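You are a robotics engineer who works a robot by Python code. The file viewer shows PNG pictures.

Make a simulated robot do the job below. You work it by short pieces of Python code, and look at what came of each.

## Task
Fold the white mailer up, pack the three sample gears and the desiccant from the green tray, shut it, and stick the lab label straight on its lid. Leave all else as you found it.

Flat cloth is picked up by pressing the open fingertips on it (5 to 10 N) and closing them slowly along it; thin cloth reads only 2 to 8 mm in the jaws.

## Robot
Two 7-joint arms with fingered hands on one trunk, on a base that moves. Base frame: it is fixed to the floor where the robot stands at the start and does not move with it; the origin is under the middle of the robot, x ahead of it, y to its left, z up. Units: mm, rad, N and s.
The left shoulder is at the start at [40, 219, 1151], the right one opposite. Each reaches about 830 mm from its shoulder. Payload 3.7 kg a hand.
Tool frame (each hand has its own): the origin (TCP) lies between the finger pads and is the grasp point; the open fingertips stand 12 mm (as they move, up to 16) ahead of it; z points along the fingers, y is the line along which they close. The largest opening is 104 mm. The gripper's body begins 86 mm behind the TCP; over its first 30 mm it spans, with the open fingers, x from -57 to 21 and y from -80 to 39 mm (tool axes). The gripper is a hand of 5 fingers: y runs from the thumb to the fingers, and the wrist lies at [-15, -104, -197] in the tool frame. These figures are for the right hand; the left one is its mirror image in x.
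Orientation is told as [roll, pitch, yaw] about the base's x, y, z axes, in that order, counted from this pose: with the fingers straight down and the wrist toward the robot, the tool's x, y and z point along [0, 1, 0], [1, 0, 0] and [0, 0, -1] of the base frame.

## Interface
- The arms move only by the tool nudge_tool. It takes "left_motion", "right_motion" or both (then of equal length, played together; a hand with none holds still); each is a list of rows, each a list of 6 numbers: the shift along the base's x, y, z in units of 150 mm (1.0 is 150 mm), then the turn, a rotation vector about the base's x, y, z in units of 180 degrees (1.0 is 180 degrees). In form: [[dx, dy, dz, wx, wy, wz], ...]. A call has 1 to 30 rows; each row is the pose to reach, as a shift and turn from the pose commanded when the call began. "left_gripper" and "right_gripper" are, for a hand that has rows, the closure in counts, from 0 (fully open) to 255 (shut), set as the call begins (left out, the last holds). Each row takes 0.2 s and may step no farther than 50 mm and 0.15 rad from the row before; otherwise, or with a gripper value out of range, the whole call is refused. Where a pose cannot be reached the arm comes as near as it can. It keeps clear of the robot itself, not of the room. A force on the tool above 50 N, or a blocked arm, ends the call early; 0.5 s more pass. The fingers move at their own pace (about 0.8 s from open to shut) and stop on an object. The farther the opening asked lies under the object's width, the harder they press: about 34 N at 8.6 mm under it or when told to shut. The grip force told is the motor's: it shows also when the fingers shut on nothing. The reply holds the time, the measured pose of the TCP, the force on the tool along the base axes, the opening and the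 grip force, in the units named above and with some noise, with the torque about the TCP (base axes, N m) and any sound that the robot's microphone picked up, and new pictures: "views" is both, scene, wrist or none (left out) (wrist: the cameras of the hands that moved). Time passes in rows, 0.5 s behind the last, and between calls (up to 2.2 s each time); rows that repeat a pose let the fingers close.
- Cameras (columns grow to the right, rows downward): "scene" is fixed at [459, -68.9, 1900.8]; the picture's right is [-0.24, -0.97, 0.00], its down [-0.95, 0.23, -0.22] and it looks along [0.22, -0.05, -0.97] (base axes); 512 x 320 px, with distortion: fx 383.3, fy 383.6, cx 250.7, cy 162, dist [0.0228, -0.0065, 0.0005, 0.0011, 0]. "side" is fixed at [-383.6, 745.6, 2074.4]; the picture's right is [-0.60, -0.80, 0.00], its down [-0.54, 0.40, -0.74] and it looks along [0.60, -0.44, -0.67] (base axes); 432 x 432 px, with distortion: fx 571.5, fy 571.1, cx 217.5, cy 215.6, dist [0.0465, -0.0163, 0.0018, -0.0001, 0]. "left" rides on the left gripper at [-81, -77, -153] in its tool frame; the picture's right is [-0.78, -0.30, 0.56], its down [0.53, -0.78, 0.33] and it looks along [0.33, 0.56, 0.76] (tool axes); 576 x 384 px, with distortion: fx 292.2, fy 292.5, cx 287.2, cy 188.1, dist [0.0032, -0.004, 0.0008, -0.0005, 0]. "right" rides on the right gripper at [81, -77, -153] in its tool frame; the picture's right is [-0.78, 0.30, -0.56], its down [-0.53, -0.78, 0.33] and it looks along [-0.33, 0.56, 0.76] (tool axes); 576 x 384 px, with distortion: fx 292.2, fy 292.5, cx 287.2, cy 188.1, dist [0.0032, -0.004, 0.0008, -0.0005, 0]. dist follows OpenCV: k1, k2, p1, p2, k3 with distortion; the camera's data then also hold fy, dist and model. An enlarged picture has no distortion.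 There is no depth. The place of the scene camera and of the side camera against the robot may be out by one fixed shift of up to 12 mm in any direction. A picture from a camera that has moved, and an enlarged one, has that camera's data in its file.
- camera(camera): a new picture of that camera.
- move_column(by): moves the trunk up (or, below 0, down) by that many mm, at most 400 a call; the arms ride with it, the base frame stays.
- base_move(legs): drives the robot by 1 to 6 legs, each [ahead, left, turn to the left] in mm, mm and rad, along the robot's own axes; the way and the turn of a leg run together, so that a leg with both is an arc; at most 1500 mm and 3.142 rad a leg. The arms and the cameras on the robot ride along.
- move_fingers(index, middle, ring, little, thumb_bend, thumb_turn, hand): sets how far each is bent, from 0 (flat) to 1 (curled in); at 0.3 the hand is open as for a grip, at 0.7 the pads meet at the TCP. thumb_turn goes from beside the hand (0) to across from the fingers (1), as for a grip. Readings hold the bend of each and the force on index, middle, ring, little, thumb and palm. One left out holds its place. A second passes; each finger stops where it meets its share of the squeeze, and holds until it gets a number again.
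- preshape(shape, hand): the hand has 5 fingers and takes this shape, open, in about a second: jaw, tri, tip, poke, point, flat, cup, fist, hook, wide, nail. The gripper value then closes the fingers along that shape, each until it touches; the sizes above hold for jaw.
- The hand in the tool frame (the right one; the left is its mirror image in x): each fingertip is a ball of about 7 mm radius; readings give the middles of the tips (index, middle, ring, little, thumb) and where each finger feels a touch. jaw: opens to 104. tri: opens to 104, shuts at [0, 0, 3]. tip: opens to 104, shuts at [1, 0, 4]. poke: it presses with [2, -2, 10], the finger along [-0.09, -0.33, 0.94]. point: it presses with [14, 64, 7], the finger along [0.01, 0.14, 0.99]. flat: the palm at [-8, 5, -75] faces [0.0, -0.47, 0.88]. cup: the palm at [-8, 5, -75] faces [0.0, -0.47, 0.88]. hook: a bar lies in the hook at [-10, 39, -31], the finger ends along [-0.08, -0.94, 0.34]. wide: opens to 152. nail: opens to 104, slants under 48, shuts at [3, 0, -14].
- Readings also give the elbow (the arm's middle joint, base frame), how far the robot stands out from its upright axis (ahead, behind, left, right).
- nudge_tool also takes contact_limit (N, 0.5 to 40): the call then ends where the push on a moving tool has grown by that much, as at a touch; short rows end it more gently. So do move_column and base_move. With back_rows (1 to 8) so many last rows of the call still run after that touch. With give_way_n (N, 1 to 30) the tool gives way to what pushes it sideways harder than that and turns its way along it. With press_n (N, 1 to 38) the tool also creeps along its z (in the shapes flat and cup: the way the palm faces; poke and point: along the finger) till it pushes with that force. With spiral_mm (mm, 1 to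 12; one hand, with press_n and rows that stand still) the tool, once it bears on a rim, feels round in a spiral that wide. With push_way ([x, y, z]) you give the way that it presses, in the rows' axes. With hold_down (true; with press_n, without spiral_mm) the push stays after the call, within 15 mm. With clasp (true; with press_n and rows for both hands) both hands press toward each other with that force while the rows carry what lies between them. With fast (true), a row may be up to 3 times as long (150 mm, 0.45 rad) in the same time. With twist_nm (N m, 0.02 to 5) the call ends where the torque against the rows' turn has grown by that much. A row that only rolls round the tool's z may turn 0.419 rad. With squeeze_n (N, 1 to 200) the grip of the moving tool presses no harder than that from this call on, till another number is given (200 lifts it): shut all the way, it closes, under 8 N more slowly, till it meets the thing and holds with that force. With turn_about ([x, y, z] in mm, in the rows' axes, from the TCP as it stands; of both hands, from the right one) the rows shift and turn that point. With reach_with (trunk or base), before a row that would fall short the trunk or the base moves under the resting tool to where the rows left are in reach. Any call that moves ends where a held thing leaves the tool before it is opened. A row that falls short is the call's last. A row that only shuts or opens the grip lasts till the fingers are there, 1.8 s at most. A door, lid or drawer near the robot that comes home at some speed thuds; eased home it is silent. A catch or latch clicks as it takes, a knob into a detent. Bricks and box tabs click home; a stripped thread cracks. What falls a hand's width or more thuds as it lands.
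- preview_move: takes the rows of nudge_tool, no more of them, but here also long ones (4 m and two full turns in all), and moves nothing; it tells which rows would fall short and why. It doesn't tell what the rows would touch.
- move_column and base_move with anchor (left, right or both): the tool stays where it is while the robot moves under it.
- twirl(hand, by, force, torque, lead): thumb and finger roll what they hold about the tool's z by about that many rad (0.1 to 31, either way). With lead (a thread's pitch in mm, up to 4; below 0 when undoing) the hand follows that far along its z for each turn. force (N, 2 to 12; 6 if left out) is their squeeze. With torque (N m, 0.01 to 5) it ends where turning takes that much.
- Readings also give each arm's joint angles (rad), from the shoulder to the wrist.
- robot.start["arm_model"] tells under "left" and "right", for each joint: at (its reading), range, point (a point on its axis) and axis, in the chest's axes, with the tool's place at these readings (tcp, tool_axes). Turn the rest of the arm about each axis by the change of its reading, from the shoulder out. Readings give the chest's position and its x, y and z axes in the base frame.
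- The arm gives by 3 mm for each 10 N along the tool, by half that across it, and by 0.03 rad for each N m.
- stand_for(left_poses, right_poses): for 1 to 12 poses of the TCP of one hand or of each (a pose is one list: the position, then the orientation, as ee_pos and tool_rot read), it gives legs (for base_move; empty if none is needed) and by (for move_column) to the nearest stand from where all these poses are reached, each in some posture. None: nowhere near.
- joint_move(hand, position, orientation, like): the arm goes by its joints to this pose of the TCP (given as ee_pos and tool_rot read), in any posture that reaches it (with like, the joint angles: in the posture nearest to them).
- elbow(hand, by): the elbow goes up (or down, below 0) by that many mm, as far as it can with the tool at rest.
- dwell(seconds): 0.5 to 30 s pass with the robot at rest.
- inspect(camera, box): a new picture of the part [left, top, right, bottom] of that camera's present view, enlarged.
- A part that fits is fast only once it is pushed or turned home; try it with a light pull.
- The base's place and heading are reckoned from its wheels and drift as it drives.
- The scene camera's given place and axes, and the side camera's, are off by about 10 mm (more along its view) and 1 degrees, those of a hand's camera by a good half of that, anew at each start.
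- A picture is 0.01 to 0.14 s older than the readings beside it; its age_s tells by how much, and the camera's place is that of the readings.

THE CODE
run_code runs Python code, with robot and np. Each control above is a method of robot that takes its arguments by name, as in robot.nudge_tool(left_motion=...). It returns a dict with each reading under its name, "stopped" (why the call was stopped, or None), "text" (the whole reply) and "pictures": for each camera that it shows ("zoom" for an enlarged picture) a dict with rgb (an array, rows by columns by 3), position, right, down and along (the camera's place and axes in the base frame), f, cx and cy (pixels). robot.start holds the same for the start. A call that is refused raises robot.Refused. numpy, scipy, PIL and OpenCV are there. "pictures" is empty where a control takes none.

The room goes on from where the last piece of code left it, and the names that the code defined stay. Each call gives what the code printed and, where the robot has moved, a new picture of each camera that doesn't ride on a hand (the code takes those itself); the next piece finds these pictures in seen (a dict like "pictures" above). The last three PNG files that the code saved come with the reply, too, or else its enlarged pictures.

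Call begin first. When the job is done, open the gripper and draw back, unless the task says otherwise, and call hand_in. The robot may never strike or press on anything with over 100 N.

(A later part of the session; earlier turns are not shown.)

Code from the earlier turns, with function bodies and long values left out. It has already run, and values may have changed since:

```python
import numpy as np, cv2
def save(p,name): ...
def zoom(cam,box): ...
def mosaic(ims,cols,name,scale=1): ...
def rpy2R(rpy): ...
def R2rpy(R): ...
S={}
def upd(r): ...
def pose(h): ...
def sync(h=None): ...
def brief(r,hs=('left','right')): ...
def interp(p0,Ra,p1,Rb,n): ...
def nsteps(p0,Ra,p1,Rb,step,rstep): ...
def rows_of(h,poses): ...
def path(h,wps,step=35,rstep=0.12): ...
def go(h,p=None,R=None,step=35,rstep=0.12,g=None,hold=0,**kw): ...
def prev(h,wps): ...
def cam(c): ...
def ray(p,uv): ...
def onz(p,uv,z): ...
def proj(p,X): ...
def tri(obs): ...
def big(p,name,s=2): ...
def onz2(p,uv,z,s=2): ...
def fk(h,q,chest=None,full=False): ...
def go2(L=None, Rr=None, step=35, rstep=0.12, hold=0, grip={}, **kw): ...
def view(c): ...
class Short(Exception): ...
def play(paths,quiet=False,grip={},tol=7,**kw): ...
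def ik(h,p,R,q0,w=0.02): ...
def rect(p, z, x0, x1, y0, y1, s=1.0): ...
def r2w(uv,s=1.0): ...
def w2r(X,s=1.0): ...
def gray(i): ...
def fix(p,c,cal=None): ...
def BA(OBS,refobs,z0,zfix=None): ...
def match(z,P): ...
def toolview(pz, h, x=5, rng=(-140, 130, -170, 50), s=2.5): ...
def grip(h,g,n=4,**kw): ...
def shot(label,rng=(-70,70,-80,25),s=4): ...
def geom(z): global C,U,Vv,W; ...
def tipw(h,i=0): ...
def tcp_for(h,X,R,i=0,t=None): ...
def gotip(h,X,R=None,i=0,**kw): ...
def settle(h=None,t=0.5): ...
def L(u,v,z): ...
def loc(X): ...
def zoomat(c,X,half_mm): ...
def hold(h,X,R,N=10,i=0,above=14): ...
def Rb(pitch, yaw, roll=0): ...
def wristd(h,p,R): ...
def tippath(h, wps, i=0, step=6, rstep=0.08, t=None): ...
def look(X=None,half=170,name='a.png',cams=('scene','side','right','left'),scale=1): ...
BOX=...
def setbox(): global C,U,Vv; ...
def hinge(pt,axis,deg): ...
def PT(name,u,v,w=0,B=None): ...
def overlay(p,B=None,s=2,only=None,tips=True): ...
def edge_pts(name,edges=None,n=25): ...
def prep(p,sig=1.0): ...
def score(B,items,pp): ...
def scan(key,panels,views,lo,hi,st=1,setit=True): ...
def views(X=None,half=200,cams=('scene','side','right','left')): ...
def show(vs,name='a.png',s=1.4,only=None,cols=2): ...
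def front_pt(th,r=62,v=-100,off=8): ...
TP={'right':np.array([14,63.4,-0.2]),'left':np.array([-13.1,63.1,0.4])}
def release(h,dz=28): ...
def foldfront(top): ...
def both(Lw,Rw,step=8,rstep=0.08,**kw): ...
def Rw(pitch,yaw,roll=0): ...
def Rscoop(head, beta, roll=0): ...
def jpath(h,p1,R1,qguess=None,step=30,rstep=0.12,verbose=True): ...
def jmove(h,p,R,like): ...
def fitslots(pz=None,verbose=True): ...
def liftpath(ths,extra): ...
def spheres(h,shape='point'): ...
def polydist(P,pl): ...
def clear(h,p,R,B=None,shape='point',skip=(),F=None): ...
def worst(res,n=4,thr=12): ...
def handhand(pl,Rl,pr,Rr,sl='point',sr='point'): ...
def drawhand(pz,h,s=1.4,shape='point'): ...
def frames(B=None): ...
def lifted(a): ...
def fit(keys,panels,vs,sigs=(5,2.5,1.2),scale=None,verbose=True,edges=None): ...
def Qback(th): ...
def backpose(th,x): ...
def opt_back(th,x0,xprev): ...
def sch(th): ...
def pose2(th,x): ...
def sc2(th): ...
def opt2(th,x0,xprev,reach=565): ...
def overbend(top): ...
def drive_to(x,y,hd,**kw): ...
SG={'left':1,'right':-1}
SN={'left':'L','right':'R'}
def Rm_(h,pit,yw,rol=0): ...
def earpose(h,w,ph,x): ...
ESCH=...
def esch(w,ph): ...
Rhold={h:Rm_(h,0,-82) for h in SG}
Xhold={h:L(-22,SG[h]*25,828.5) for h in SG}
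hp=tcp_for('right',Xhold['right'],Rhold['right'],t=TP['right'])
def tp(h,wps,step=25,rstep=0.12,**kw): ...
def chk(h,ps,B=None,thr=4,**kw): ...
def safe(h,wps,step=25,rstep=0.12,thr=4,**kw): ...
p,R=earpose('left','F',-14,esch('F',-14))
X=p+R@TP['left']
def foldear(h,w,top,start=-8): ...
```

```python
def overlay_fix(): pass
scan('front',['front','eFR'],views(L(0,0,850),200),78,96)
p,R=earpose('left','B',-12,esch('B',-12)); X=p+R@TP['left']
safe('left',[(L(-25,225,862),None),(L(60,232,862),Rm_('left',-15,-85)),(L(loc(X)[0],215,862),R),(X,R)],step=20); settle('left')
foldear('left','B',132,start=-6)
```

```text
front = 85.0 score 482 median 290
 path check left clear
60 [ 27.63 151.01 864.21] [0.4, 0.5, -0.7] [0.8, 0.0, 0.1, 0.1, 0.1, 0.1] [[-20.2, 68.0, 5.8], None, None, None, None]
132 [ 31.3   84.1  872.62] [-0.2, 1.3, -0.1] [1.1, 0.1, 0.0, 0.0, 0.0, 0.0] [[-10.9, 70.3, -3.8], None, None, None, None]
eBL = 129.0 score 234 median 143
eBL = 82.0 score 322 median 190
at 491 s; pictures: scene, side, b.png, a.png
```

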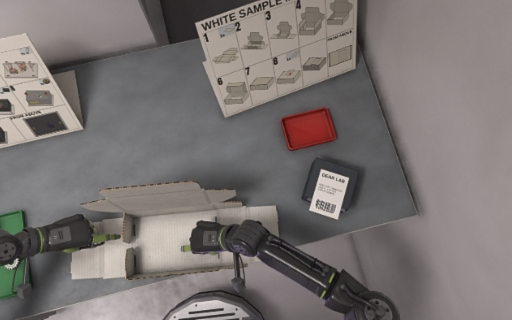

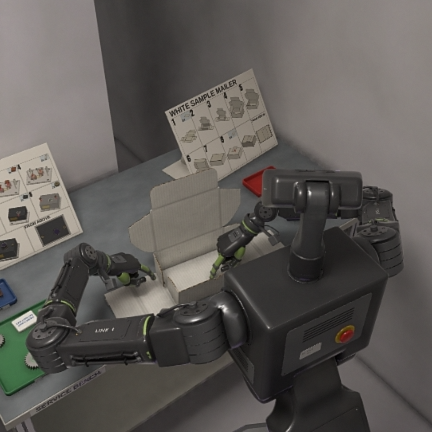

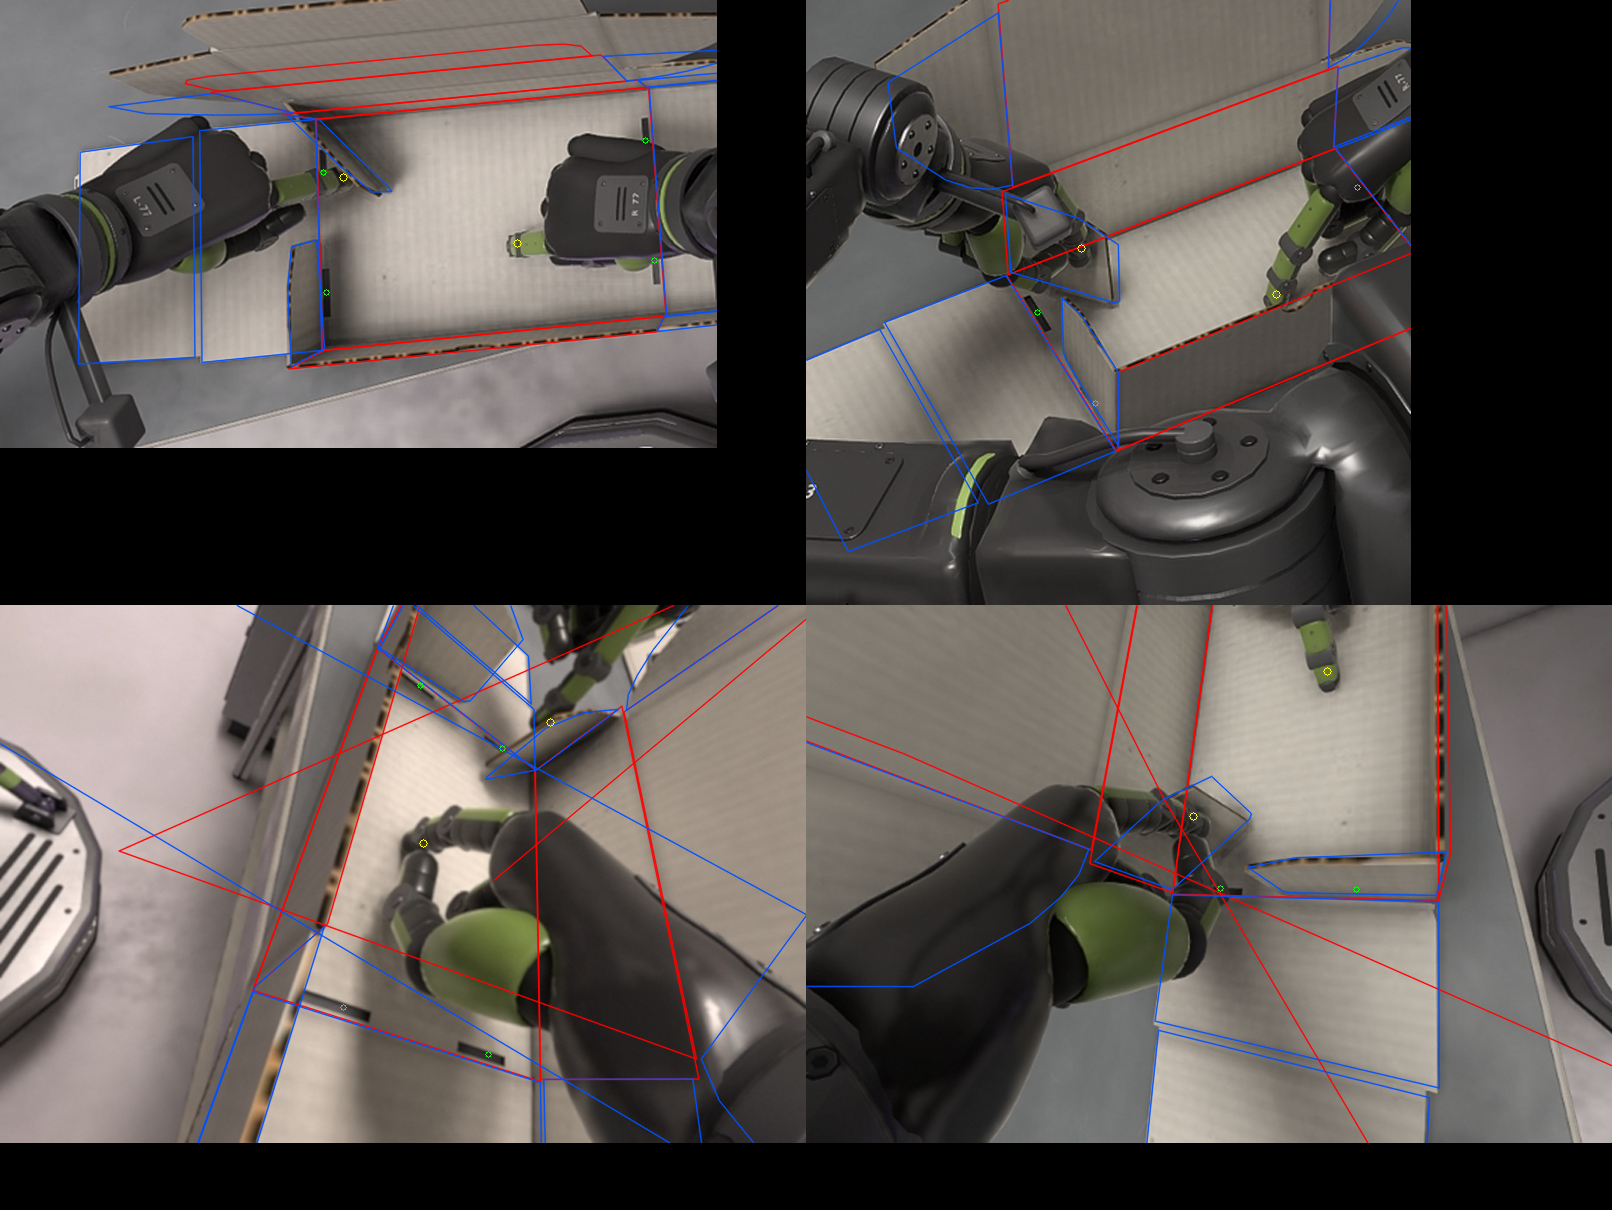

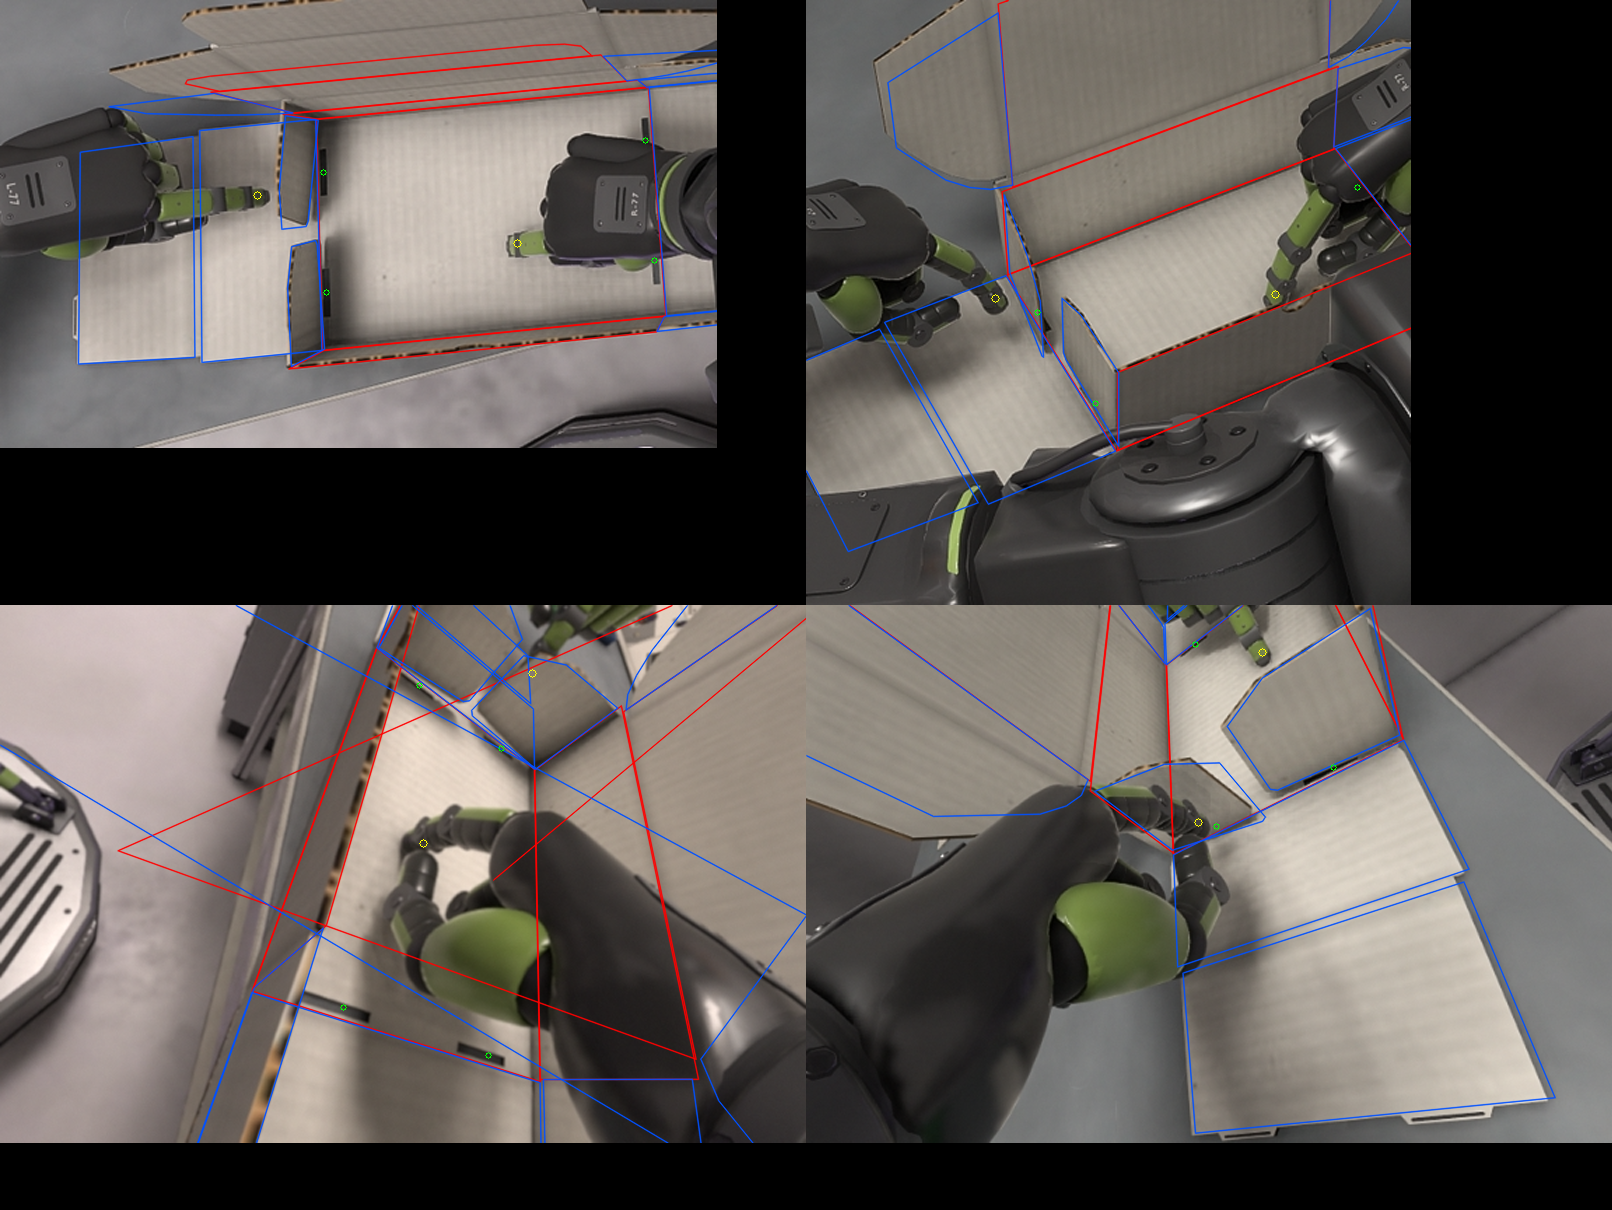

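```python
BOX.update(back=85,lid=-2)
vs=views(L(40,0,930),230); fit(['back','lid'],['tuck','wR','wL','eBR'],vs[:2]); scan('eBL',['eBL'],vs,70,100)
def refold(h,w,top):
    key='e'+w+SN[h]
    r=play({h:[earpose(h,w,ph,esch(w,ph)) for ph in list(range(72,top,6))+[top]]},quiet=True,tol=10); print(S[h+'_finger forces'])
    r=play({h:[earpose(h,w,ph,esch(w,ph)) for ph in range(top-8,62,-8)]},quiet=True,tol=10)
    vs=views(L(0,SG[h]*80,850),150); scan(key,[key],vs,60,115); show(vs,only=['base','front','back','eFL','eBL','eFR','eBR'])
refold('left','B',135)
```

```text
{'back': 86.6, 'lid': -2.2} score 1110
eBL = 82.0 score 468 median 236
[1.0, 0.0, 0.0, 0.1, 0.0, 0.0]
eBL = 88.0 score 423 median 167
at 496 s; pictures: scene, side, a.png
```

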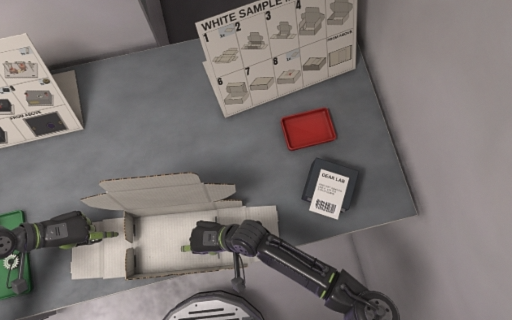

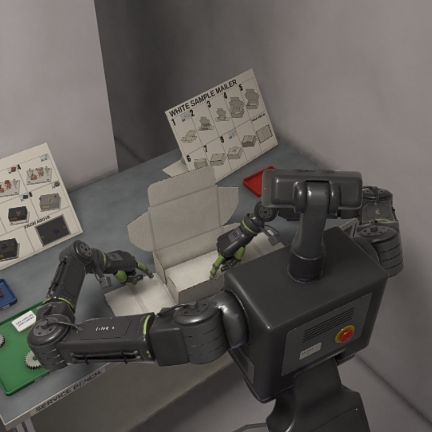

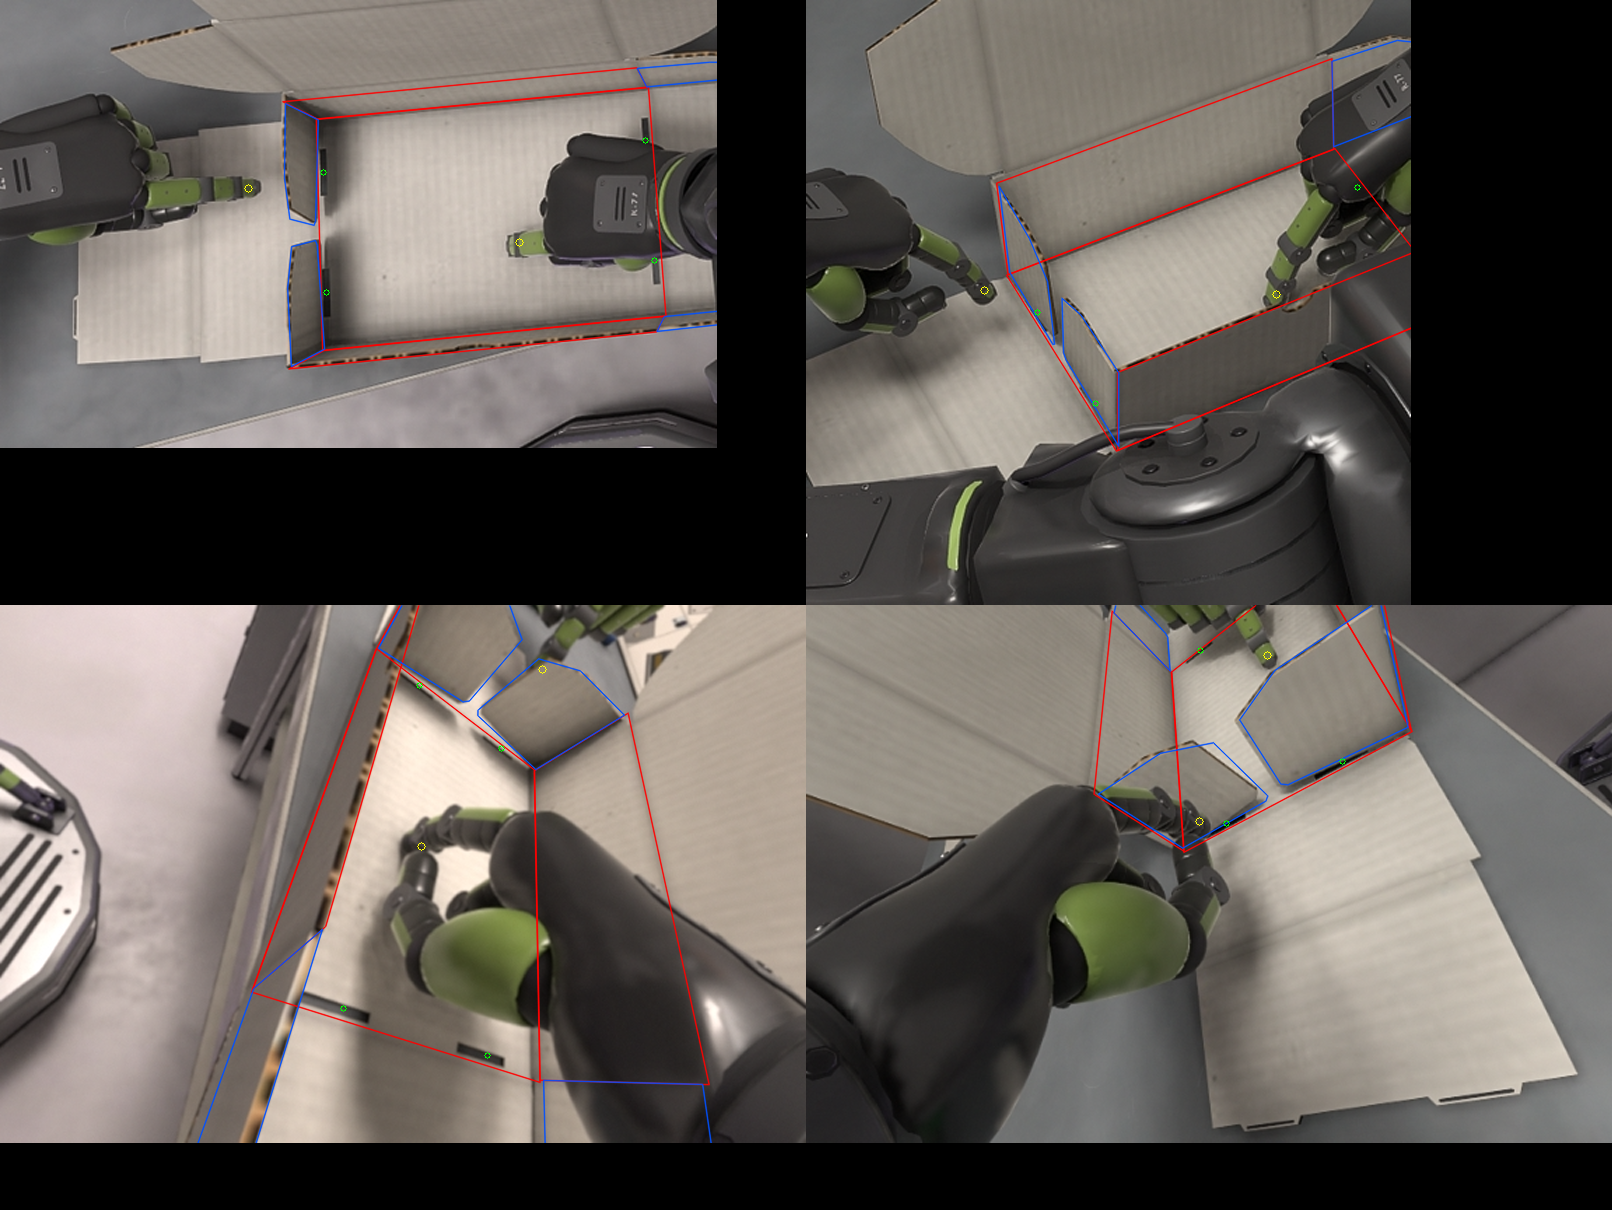

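```python
BOX.update(back=83); vs=views(L(40,0,930),230); fit(['back','lid'],['tuck','wR','wL','eBR'],vs[:2])
B=dict(BOX,sL=90,rL=180,eFR=90,eBR=90); F=frames(B); best=[]
for u in (-35,-20,-5):
  for v in (-20,0,20,40):
    for yw in (-60,-75,-90):
      for pit in (10,20,30):
        R=Rm_('left',pit,yw); p,_=tcp_for('left',L(u,v,828.5),R,t=TP['left'])
        res=clear('left',p,R,F=F); m=min(x for k,x in res.items() if not(k[0] in('idx3','idx2') and k[1] in('base','table')))
        best.append((round(float(m),1),u,v,yw,pit))
print(sorted(best,reverse=True)[:20])
```

```text
{'back': 83.2, 'lid': -2.4} score 1278
[(37.3, -20, 0, -75, 30), (37.3, -20, 0, -90, 30), (37.3, -20, -20, -75, 30), (37.3, -20, -20, -90, 30), (35.6, -20, -20, -75, 20), (35.6, -20, -20, -90, 20), (35.5, -5, -20, -60, 20), (34.4, -35, 0, -90, 30), (34.4, -35, -20, -90, 30), (34.1, -35, -20, -90, 20), (33.8, -20, 0, -60, 30), (33.8, -20, -20, -60, 30), (32.6, -5, 0, -60, 30), (32.6, -5, -20, -60, 30), (31.9, -20, 0, -75, 20), (31.3, -20, -20, -75, 10), (31.3, -35, -20, -90, 10), (31.2, -5, -20, -75, 10), (31.2, -20, -20, -90, 10), (31.1, -20, 0, -90, 20)]
at 496 s; pictures: 698_zoom.png, 699_zoom.png
```

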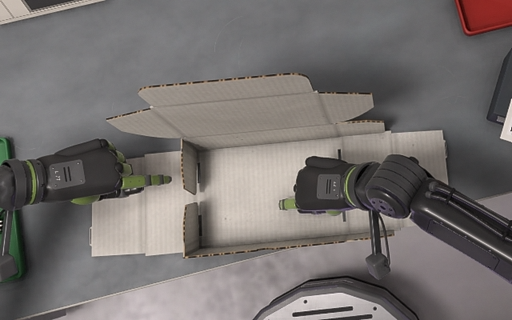

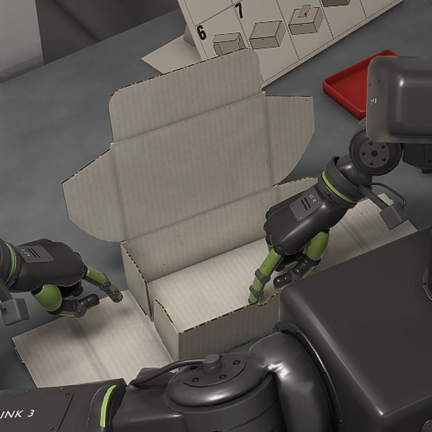

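```python
release('right',28)
safe('right',[(L(-22,-60,930),None),(L(-60,-200,940),Rm_('right',-8,-65))])
Rhold={h:Rm_(h,14,-80) for h in SG}
safe('left',[(L(10,190,935),None),(L(-20,120,945),Rhold['left']),(L(-20,15,935),None),(L(-20,15,845),None)])
hold('left',L(-20,15,0),Rhold['left'],N=15); fitslots()
p,R=earpose('right','F',-14,esch('F',-14)); X=p+R@TP['right']
safe('right',[(X+[0,0,75],R),(X,R)]); settle('right')
def show2(vs,name='a.png'): show(vs,name,only=['base','front','back','eFL','eBL','eFR','eBR','sL','sR','rL','rR'])
def foldear(h,w,top,start=-8):
    key='e'+w+SN[h]
    for a,b in ((start,60),(66,top)):
        r=play({h:[earpose(h,w,ph,esch(w,ph)) for ph in list(range(a,b,6))+[b]]},quiet=True,tol=10)
        print(b,loc(tipw(h)),S[h+'_ft_force'],S[h+'_finger forces'],r.get(h+'_touch'))
    r=play({h:[earpose(h,w,ph,esch(w,ph)) for ph in range(top-8,62,-8)]},quiet=True,tol=10)
    vs=views(L(0,SG[h]*80,850),150); scan(key,[key],vs,60,115); show2(vs)
foldear('right','F',133)
```

```text
path check right clear
 path check left clear
t=509.7 stopped=None
 left p=[537.2, 188.4, 842.2] rpy=[-0.001, 0.209, -1.534] F=[-0.5, 5.1, 15.2] w=95.9 g=0.1 ff=[15.0, 0.1, 0.0, 0.1, 0.0, 0.1]
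  | left_mean force: [-0.68, 2.97, 11.72]
  | left_still pressing with: 15
  | left_touch: [[-12.0, 66.8, 5.7], -, -, -, -]
  | right_mean force: [0.21, 0.13, 0.11]
  | left joints allow a turn about the tool's z of: [2.618, -3.142]
 hold at [-17.15  16.62 829.41]
slots 2 [541.05 110.7 ] -7.667067977019497 res 0.12875693914862107
 path check right clear
60 [ -35.03 -149.23  858.39] [-0.4, -1.2, -1.1] [1.0, 0.0, 0.1, 0.0, 0.0, 0.0] [[10.0, 69.3, 4.5], None, None, None, None]
133 [-30.54 -80.22 859.32] [-0.2, -1.7, 0.4] [1.2, 0.1, 0.1, 0.1, 0.1, 0.0] [[18.1, 70.2, 4.7], None, None, None, None]
eFR = 94.0 score 397 median 135
at 522 s; pictures: scene, side, a.png
```

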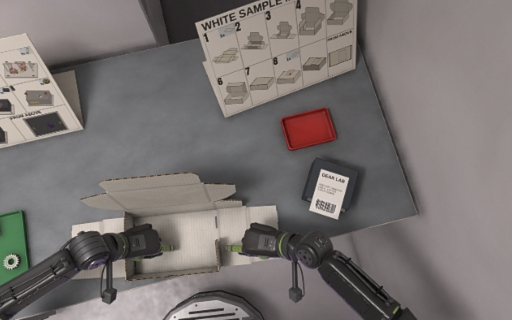

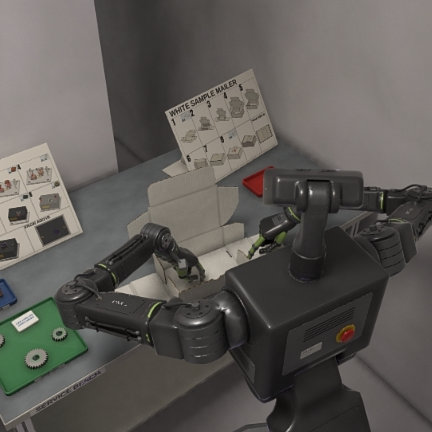

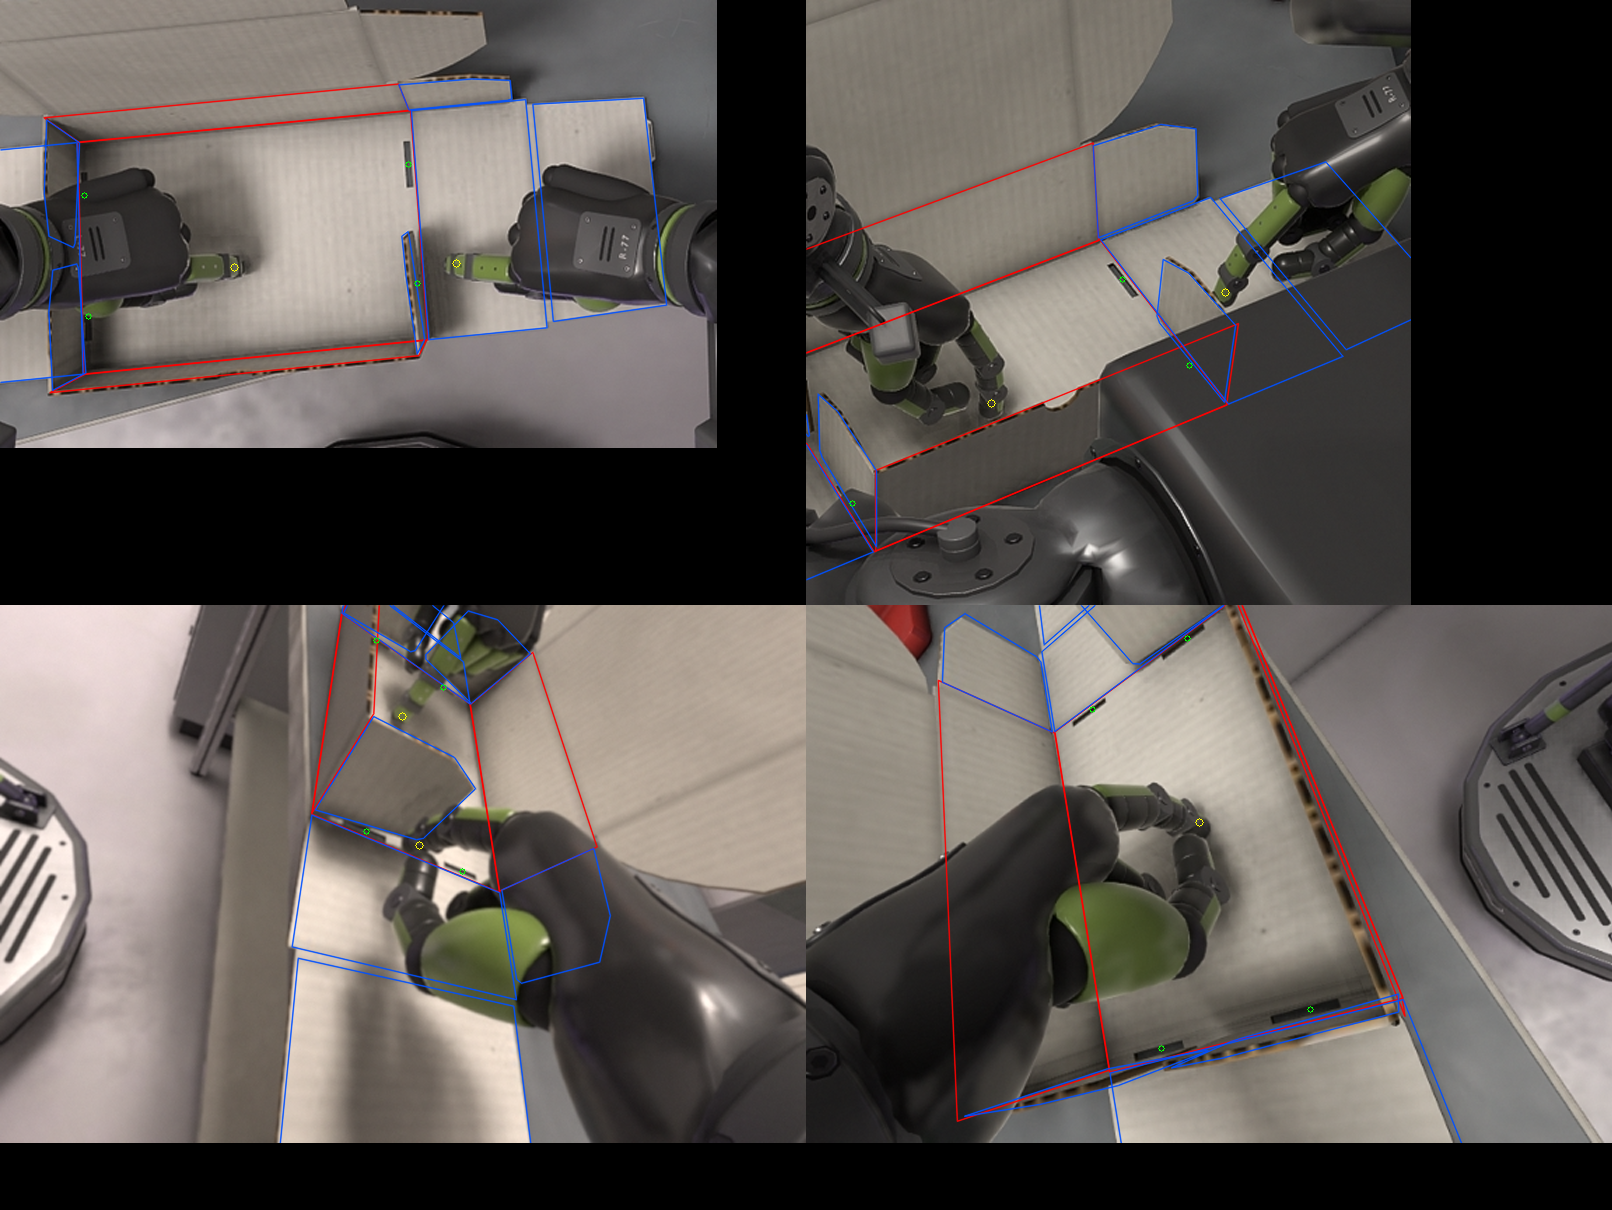

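```python
for ph in (-12,0,45,90,120,132):
    p,R=earpose('right','B',ph,esch('B',ph)); print(ph,round(wristd('right',p,R)),worst(clear('right',p,R,dict(BOX,eBR=max(ph,0))),5,15))
p,R=earpose('right','B',-12,esch('B',-12)); X=p+R@TP['right']
safe('right',[(L(-25,-215,868),None),(L(60,-222,868),Rm_('right',-12,-85)),(L(loc(X)[0],-212,866),R),(X,R)],step=20); settle('right'); print(S['right_elbow'])
foldear('right','B',131,start=-6)
```

```text
-12 593 idx2/eBR 10, idx3/eBR 12, idx1/eBR 13
0 582 idx2/eBR -2, idx3/eBR -0, idx1/eBR 8
45 519 idx3/eBR 0, idx2/eBR 4
90 443 idx3/eBR 0, idx2/eBR 5
120 418 idx3/eBR 0, idx2/eBR 5
132 415 idx3/eBR 0, idx2/eBR 4
 path check right th1/dispenser -5, th2/dispenser 1
Traceback (most recent call last):
  File "code87", line 5, in <module>
    safe('right',[(L(-25,-215,868),None),(L(60,-222,868),Rm_('right',-12,-85)),(L(loc(X)[0],-212,866),R),(X,R)],step=20); settle('right'); print(S['right_elbow'])
    ~~~~^^^^^^^^^^^^^^^^^^^^^^^^^^^^^^^^^^^^^^^^^^^^^^^^^^^^^^^^^^^^^^^^^^^^^^^^^^^^^^^^^^^^^^^^^^^^^^^^^^^^^^^^^^^^^^^^
  File "code82", line 6, in safe
    if chk(h,tippath(h,wps,step=8,rstep=0.06,t=TP[h]),thr=thr): raise Short('model collision')
                                                                ^^^^^^^^^^^^^^^^^^^^^^^^^^^^^^
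Short: model collision
at 522 s; pictures: none, as the robot has not moved
```

```python
for hgt in (0,):
    safe('right',[(L(-25,-195,880),None),(L(55,-203,885),Rm_('right',-5,-85)),(L(loc(X)[0],-200,880),Rm_('right',-8,-88)),(X,R)],step=20,thr=6); settle('right'); print(S['right_elbow'])
foldear('right','B',131,start=-6)
```

```text
path check right idx3/eBR 6
Traceback (most recent call last):
  File "code88", line 3, in <module>
    safe('right',[(L(-25,-195,880),None),(L(55,-203,885),Rm_('right',-5,-85)),(L(loc(X)[0],-200,880),Rm_('right',-8,-88)),(X,R)],step=20,thr=6); settle('right'); print(S['right_elbow'])
    ~~~~^^^^^^^^^^^^^^^^^^^^^^^^^^^^^^^^^^^^^^^^^^^^^^^^^^^^^^^^^^^^^^^^^^^^^^^^^^^^^^^^^^^^^^^^^^^^^^^^^^^^^^^^^^^^^^^^^^^^^^^^^^^^^^^^^^^^^^^
  File "code82", line 6, in safe
    if chk(h,tippath(h,wps,step=8,rstep=0.06,t=TP[h]),thr=thr): raise Short('model collision')
                                                                ^^^^^^^^^^^^^^^^^^^^^^^^^^^^^^
Short: model collision
at 522 s; pictures: none, as the robot has not moved
```

```python
safe('right',[(L(-25,-195,880),None),(L(55,-204,885),Rm_('right',-5,-85)),(L(loc(X)[0],-202,880),Rm_('right',-8,-88)),(X,R)],step=20,thr=4); settle('right'); print(S['right_elbow'])
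foldear('right','B',131,start=-6)
```

```text
path check right clear
[330.7, -239.9, 1072.9]
60 [  36.73 -151.64  869.14] [0.3, -0.4, -0.8] [1.0, 0.0, 0.0, 0.0, 0.1, 0.1] [[18.7, 67.9, 5.5], None, None, None, None]
131 [ 40.57 -85.84 879.2 ] [-1.3, -1.2, 0.2] [1.1, 0.1, 0.0, 0.1, 0.0, 0.0] [[11.2, 69.5, -3.3], None, None, None, None]
eBR = 90.0 score 549 median 173
at 533 s; pictures: scene, side, a.png
```

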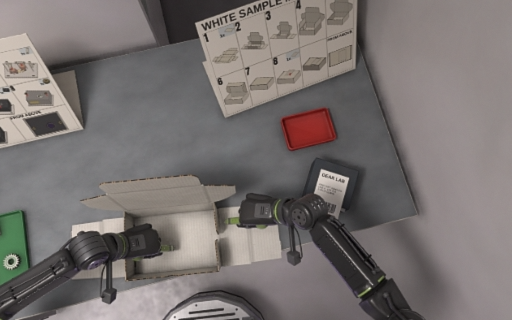

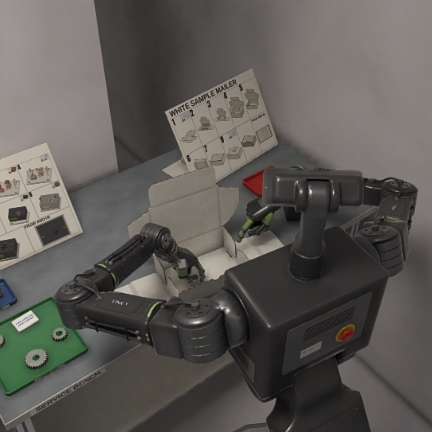

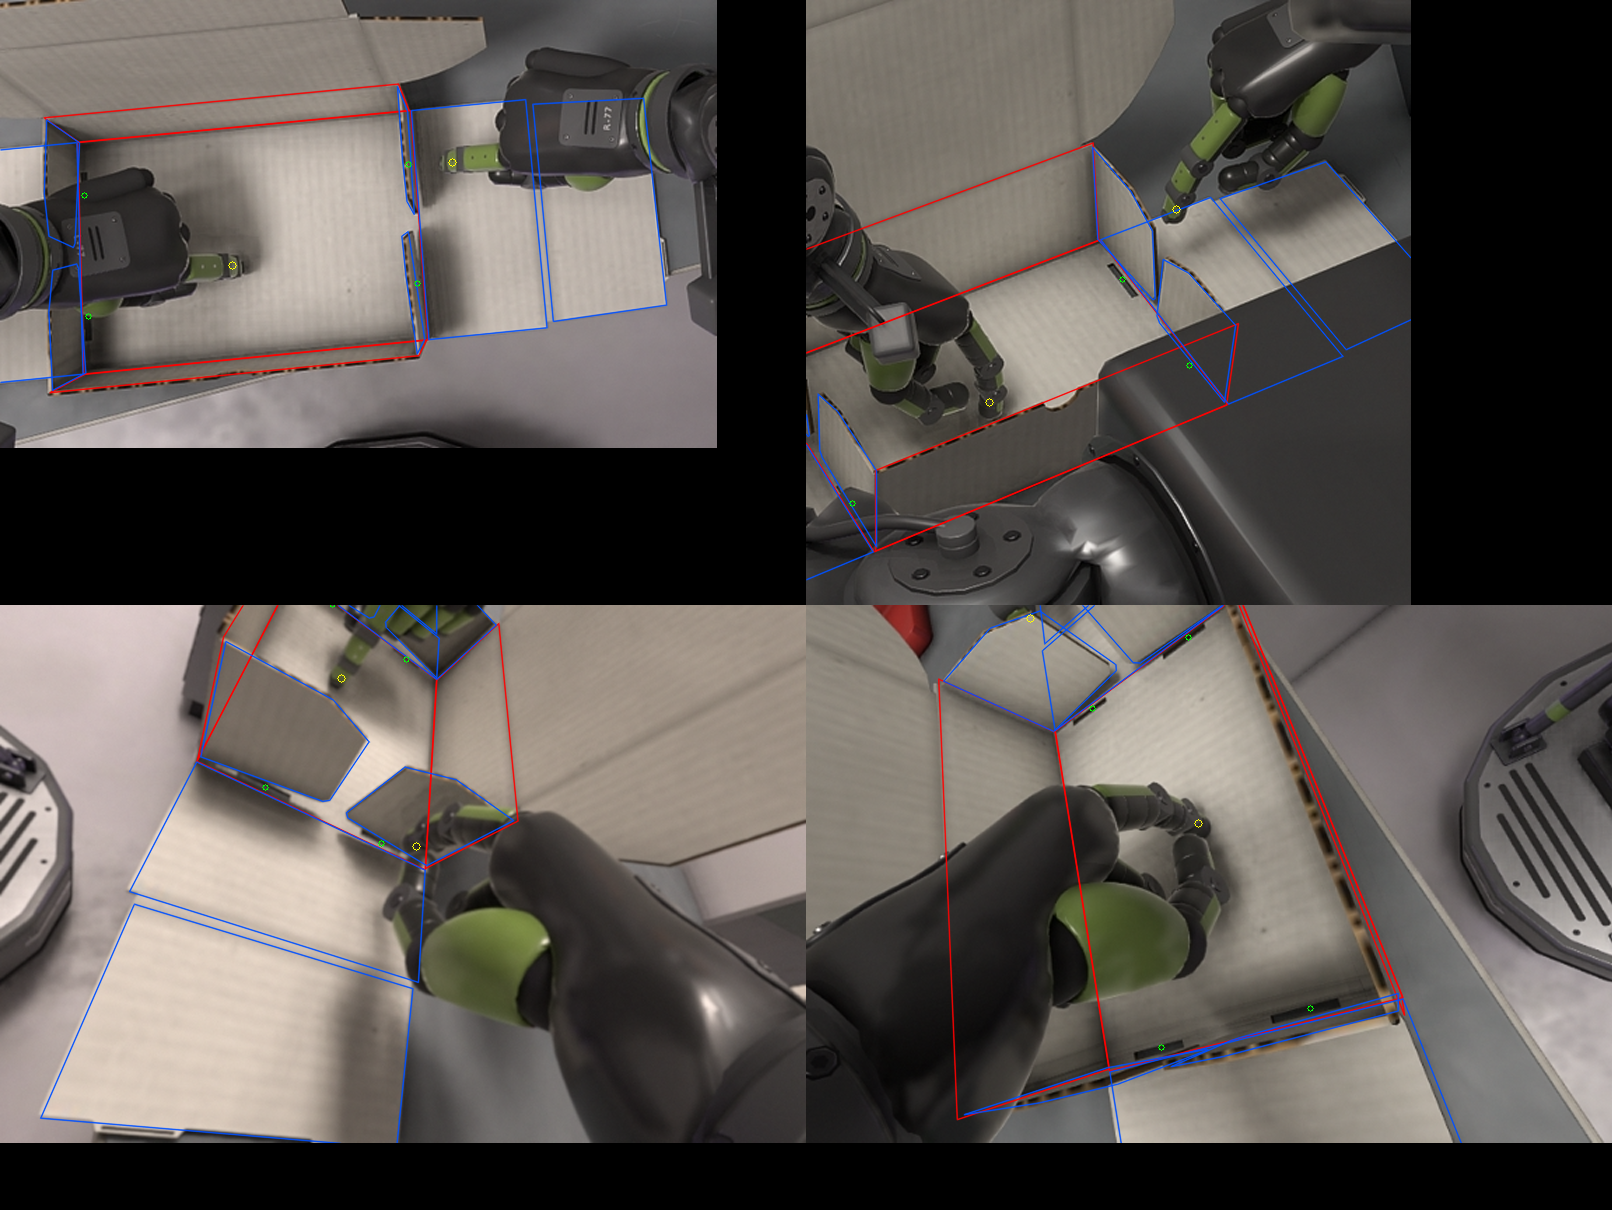

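```python
def sidept(h,th,r,u,off=7.8):
    t_=np.radians(th); return L(u,SG[h]*(116.5+r*np.cos(t_)+off*np.sin(t_)),821+r*np.sin(t_)-off*np.cos(t_))
h='right'; R1=Rm_(h,-38,-22)
pre=[(L(-20,-190,900),None),(L(-90,-210,900),Rm_(h,-15,-55)),(L(-108,-205,850),Rm_(h,-32,-35)),(L(-108,-203,809),R1)]
ps=tippath(h,pre,step=25,rstep=0.12,t=TP[h]); print([round(wristd(h,*x)) for x in ps]); chk(h,ps,thr=8)
lift=[tcp_for(h,X,R1,t=TP[h]) for X in (L(-76,-203,809),L(-76,-203,829),sidept(h,25,86,-66,13),sidept(h,40,86,-64,12),sidept(h,55,86,-64,12))]
print(robot.preview_move(right_motion=rows_of(h,ps[::2]+[ps[-1]]+lift))['text'])
for th,x in zip((0,9,25,40,55),lift): print(th,round(wristd(h,*x)),worst(clear(h,*x,dict(BOX,sR=th)),5))
```

```text
[464, 453, 442, 432, 402, 374, 348, 323, 316, 314, 317, 325, 332, 342, 354]
 path check right clear
every row is in reach
right fingertips at the last pose, as now bent (base frame): [[453.0, -55.0, 884.0], [372.0, -100.0, 886.0], [370.0, -117.0, 889.0], [371.0, -129.0, 891.0], [412.0, -61.0, 886.0]]
0 363 idx3/rR 4, idx3/table 4, idx3/sR 5, idx2/rR 6, idx2/sR 7
9 345 idx3/rR -2, idx3/sR 1, idx2/rR 5, idx3/table 7, idx2/sR 8
25 333 idx2/rR 1, idx3/rR 2, idx3/sR 7, idx2/sR 8
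40 312 idx2/rR 2, idx3/rR 3, idx3/sR 6, idx2/sR 9
55 293 idx3/rR 4, idx2/rR 4, idx3/sR 6, idx2/sR 11
at 533 s; pictures: scene, side
```

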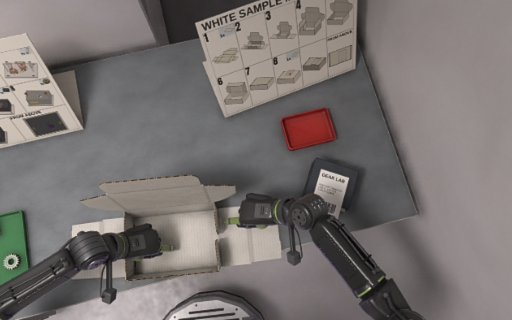

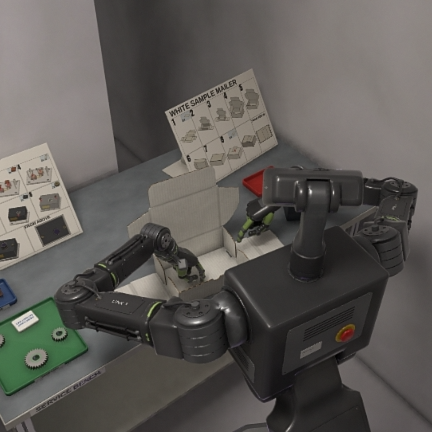

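```python
def liftside(h,vv=212):
    R1=Rm_(h,-38,-22); sg=SG[h]
    safe(h,[(L(-20,sg*190,900),None),(L(-90,sg*(vv+2),900),Rm_(h,-15,-55)),(L(-108,sg*vv,850),Rm_(h,-32,-35)),(L(-103,sg*vv,809),R1)]); settle(h)
    r=tp(h,[(L(-55,sg*vv,809),None)],step=2,contact_limit=2); X=loc(tipw(h)); print('edge touch',X,r.get(h+'_touch'),r['stopped'])
    return X
X=liftside('right')
vs=[zoomat('scene',tipw('right'),70),zoomat('right',tipw('right'),60)]; show2(vs)
```

```text
path check right clear
edge touch [ -71.83 -214.33  808.27] [[10.3, 67.9, 5.8], None, None, None, None] stopped in row 20 (right hand): the force on the tool changed by as much as was asked; the commanded pose now lies on the row's line, as far along as the tool got
at 543 s; pictures: scene, side, a.png
```

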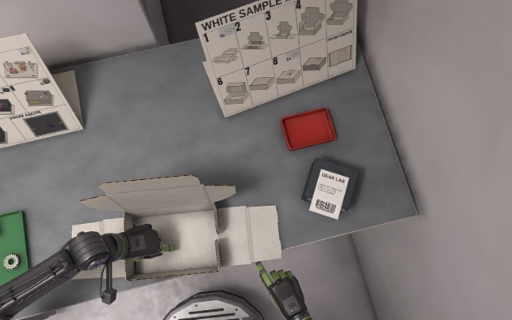

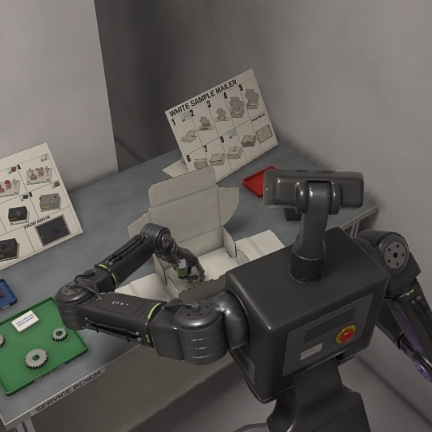

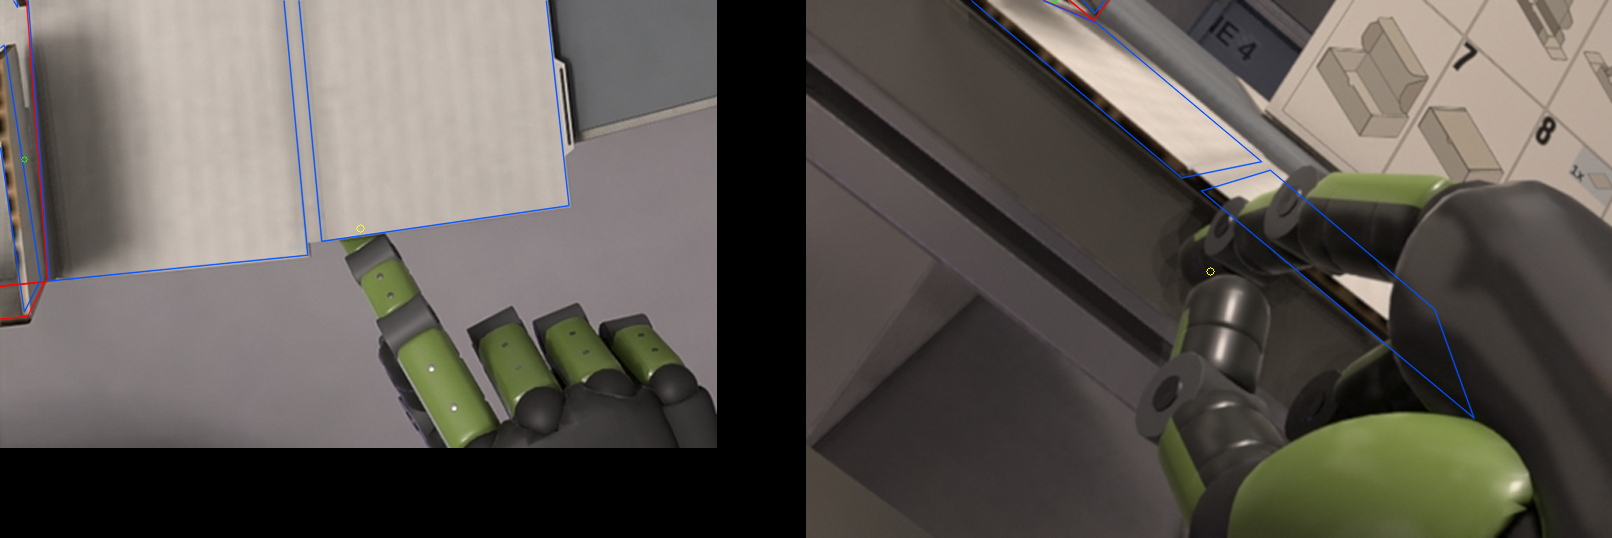

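```python
def raiseside(h,X,top=55):
    sg=SG[h]; u0=X[0]-0.7; r0=abs(X[1])-116.5
    print('elbow',S[h+'_elbow'])
    tp(h,[(L(u0,X[1],829.5),None)],step=3); print(loc(tipw(h)),S[h+'_ft_force'],S[h+'_finger forces'],S.get(h+'_touch'))
    tp(h,[(sidept(h,16,r0,u0+4,12),None),(sidept(h,25,r0,-64,13),None)],step=3); print(loc(tipw(h)),S[h+'_ft_force'],S[h+'_finger forces'],S.get(h+'_touch'))
    tp(h,[(sidept(h,a,r0,-62,11),None) for a in list(range(30,top,6))+[top]],step=4); print(loc(tipw(h)),S[h+'_ft_force'],S[h+'_finger forces'],S.get(h+'_touch'))
    n=SN[h]; BOX['s'+n]=top; vs=views(L(0,sg*150,870),170); fit(['s'+n,'r'+n],['s'+n,'r'+n],vs); show2(vs)
raiseside('right',X)
```

```text
elbow [-75.9, -128.2, 931.3]
[ -72.97 -213.3   828.49] [0.1, -0.7, -1.8] [0.9, 0.1, 0.1, 0.0, 0.0, 0.1] [[13.0, 68.6, -8.0], None, None, None, None]
[ -64.72 -209.25  848.54] [-3.7, 0.3, -2.3] [3.5, 0.0, 0.1, 0.0, 0.0, 0.1] [[14.5, 67.6, -14.4], None, None, None, None]
[ -62.27 -181.83  891.28] [-0.7, -0.8, -0.1] [1.3, 0.1, 0.1, 0.0, 0.1, 0.0] [[18.3, 66.7, -15.2], None, None, None, None]
{'sR': 57.7, 'rR': -1.8} score 785
at 552 s; pictures: scene, side, a.png
```

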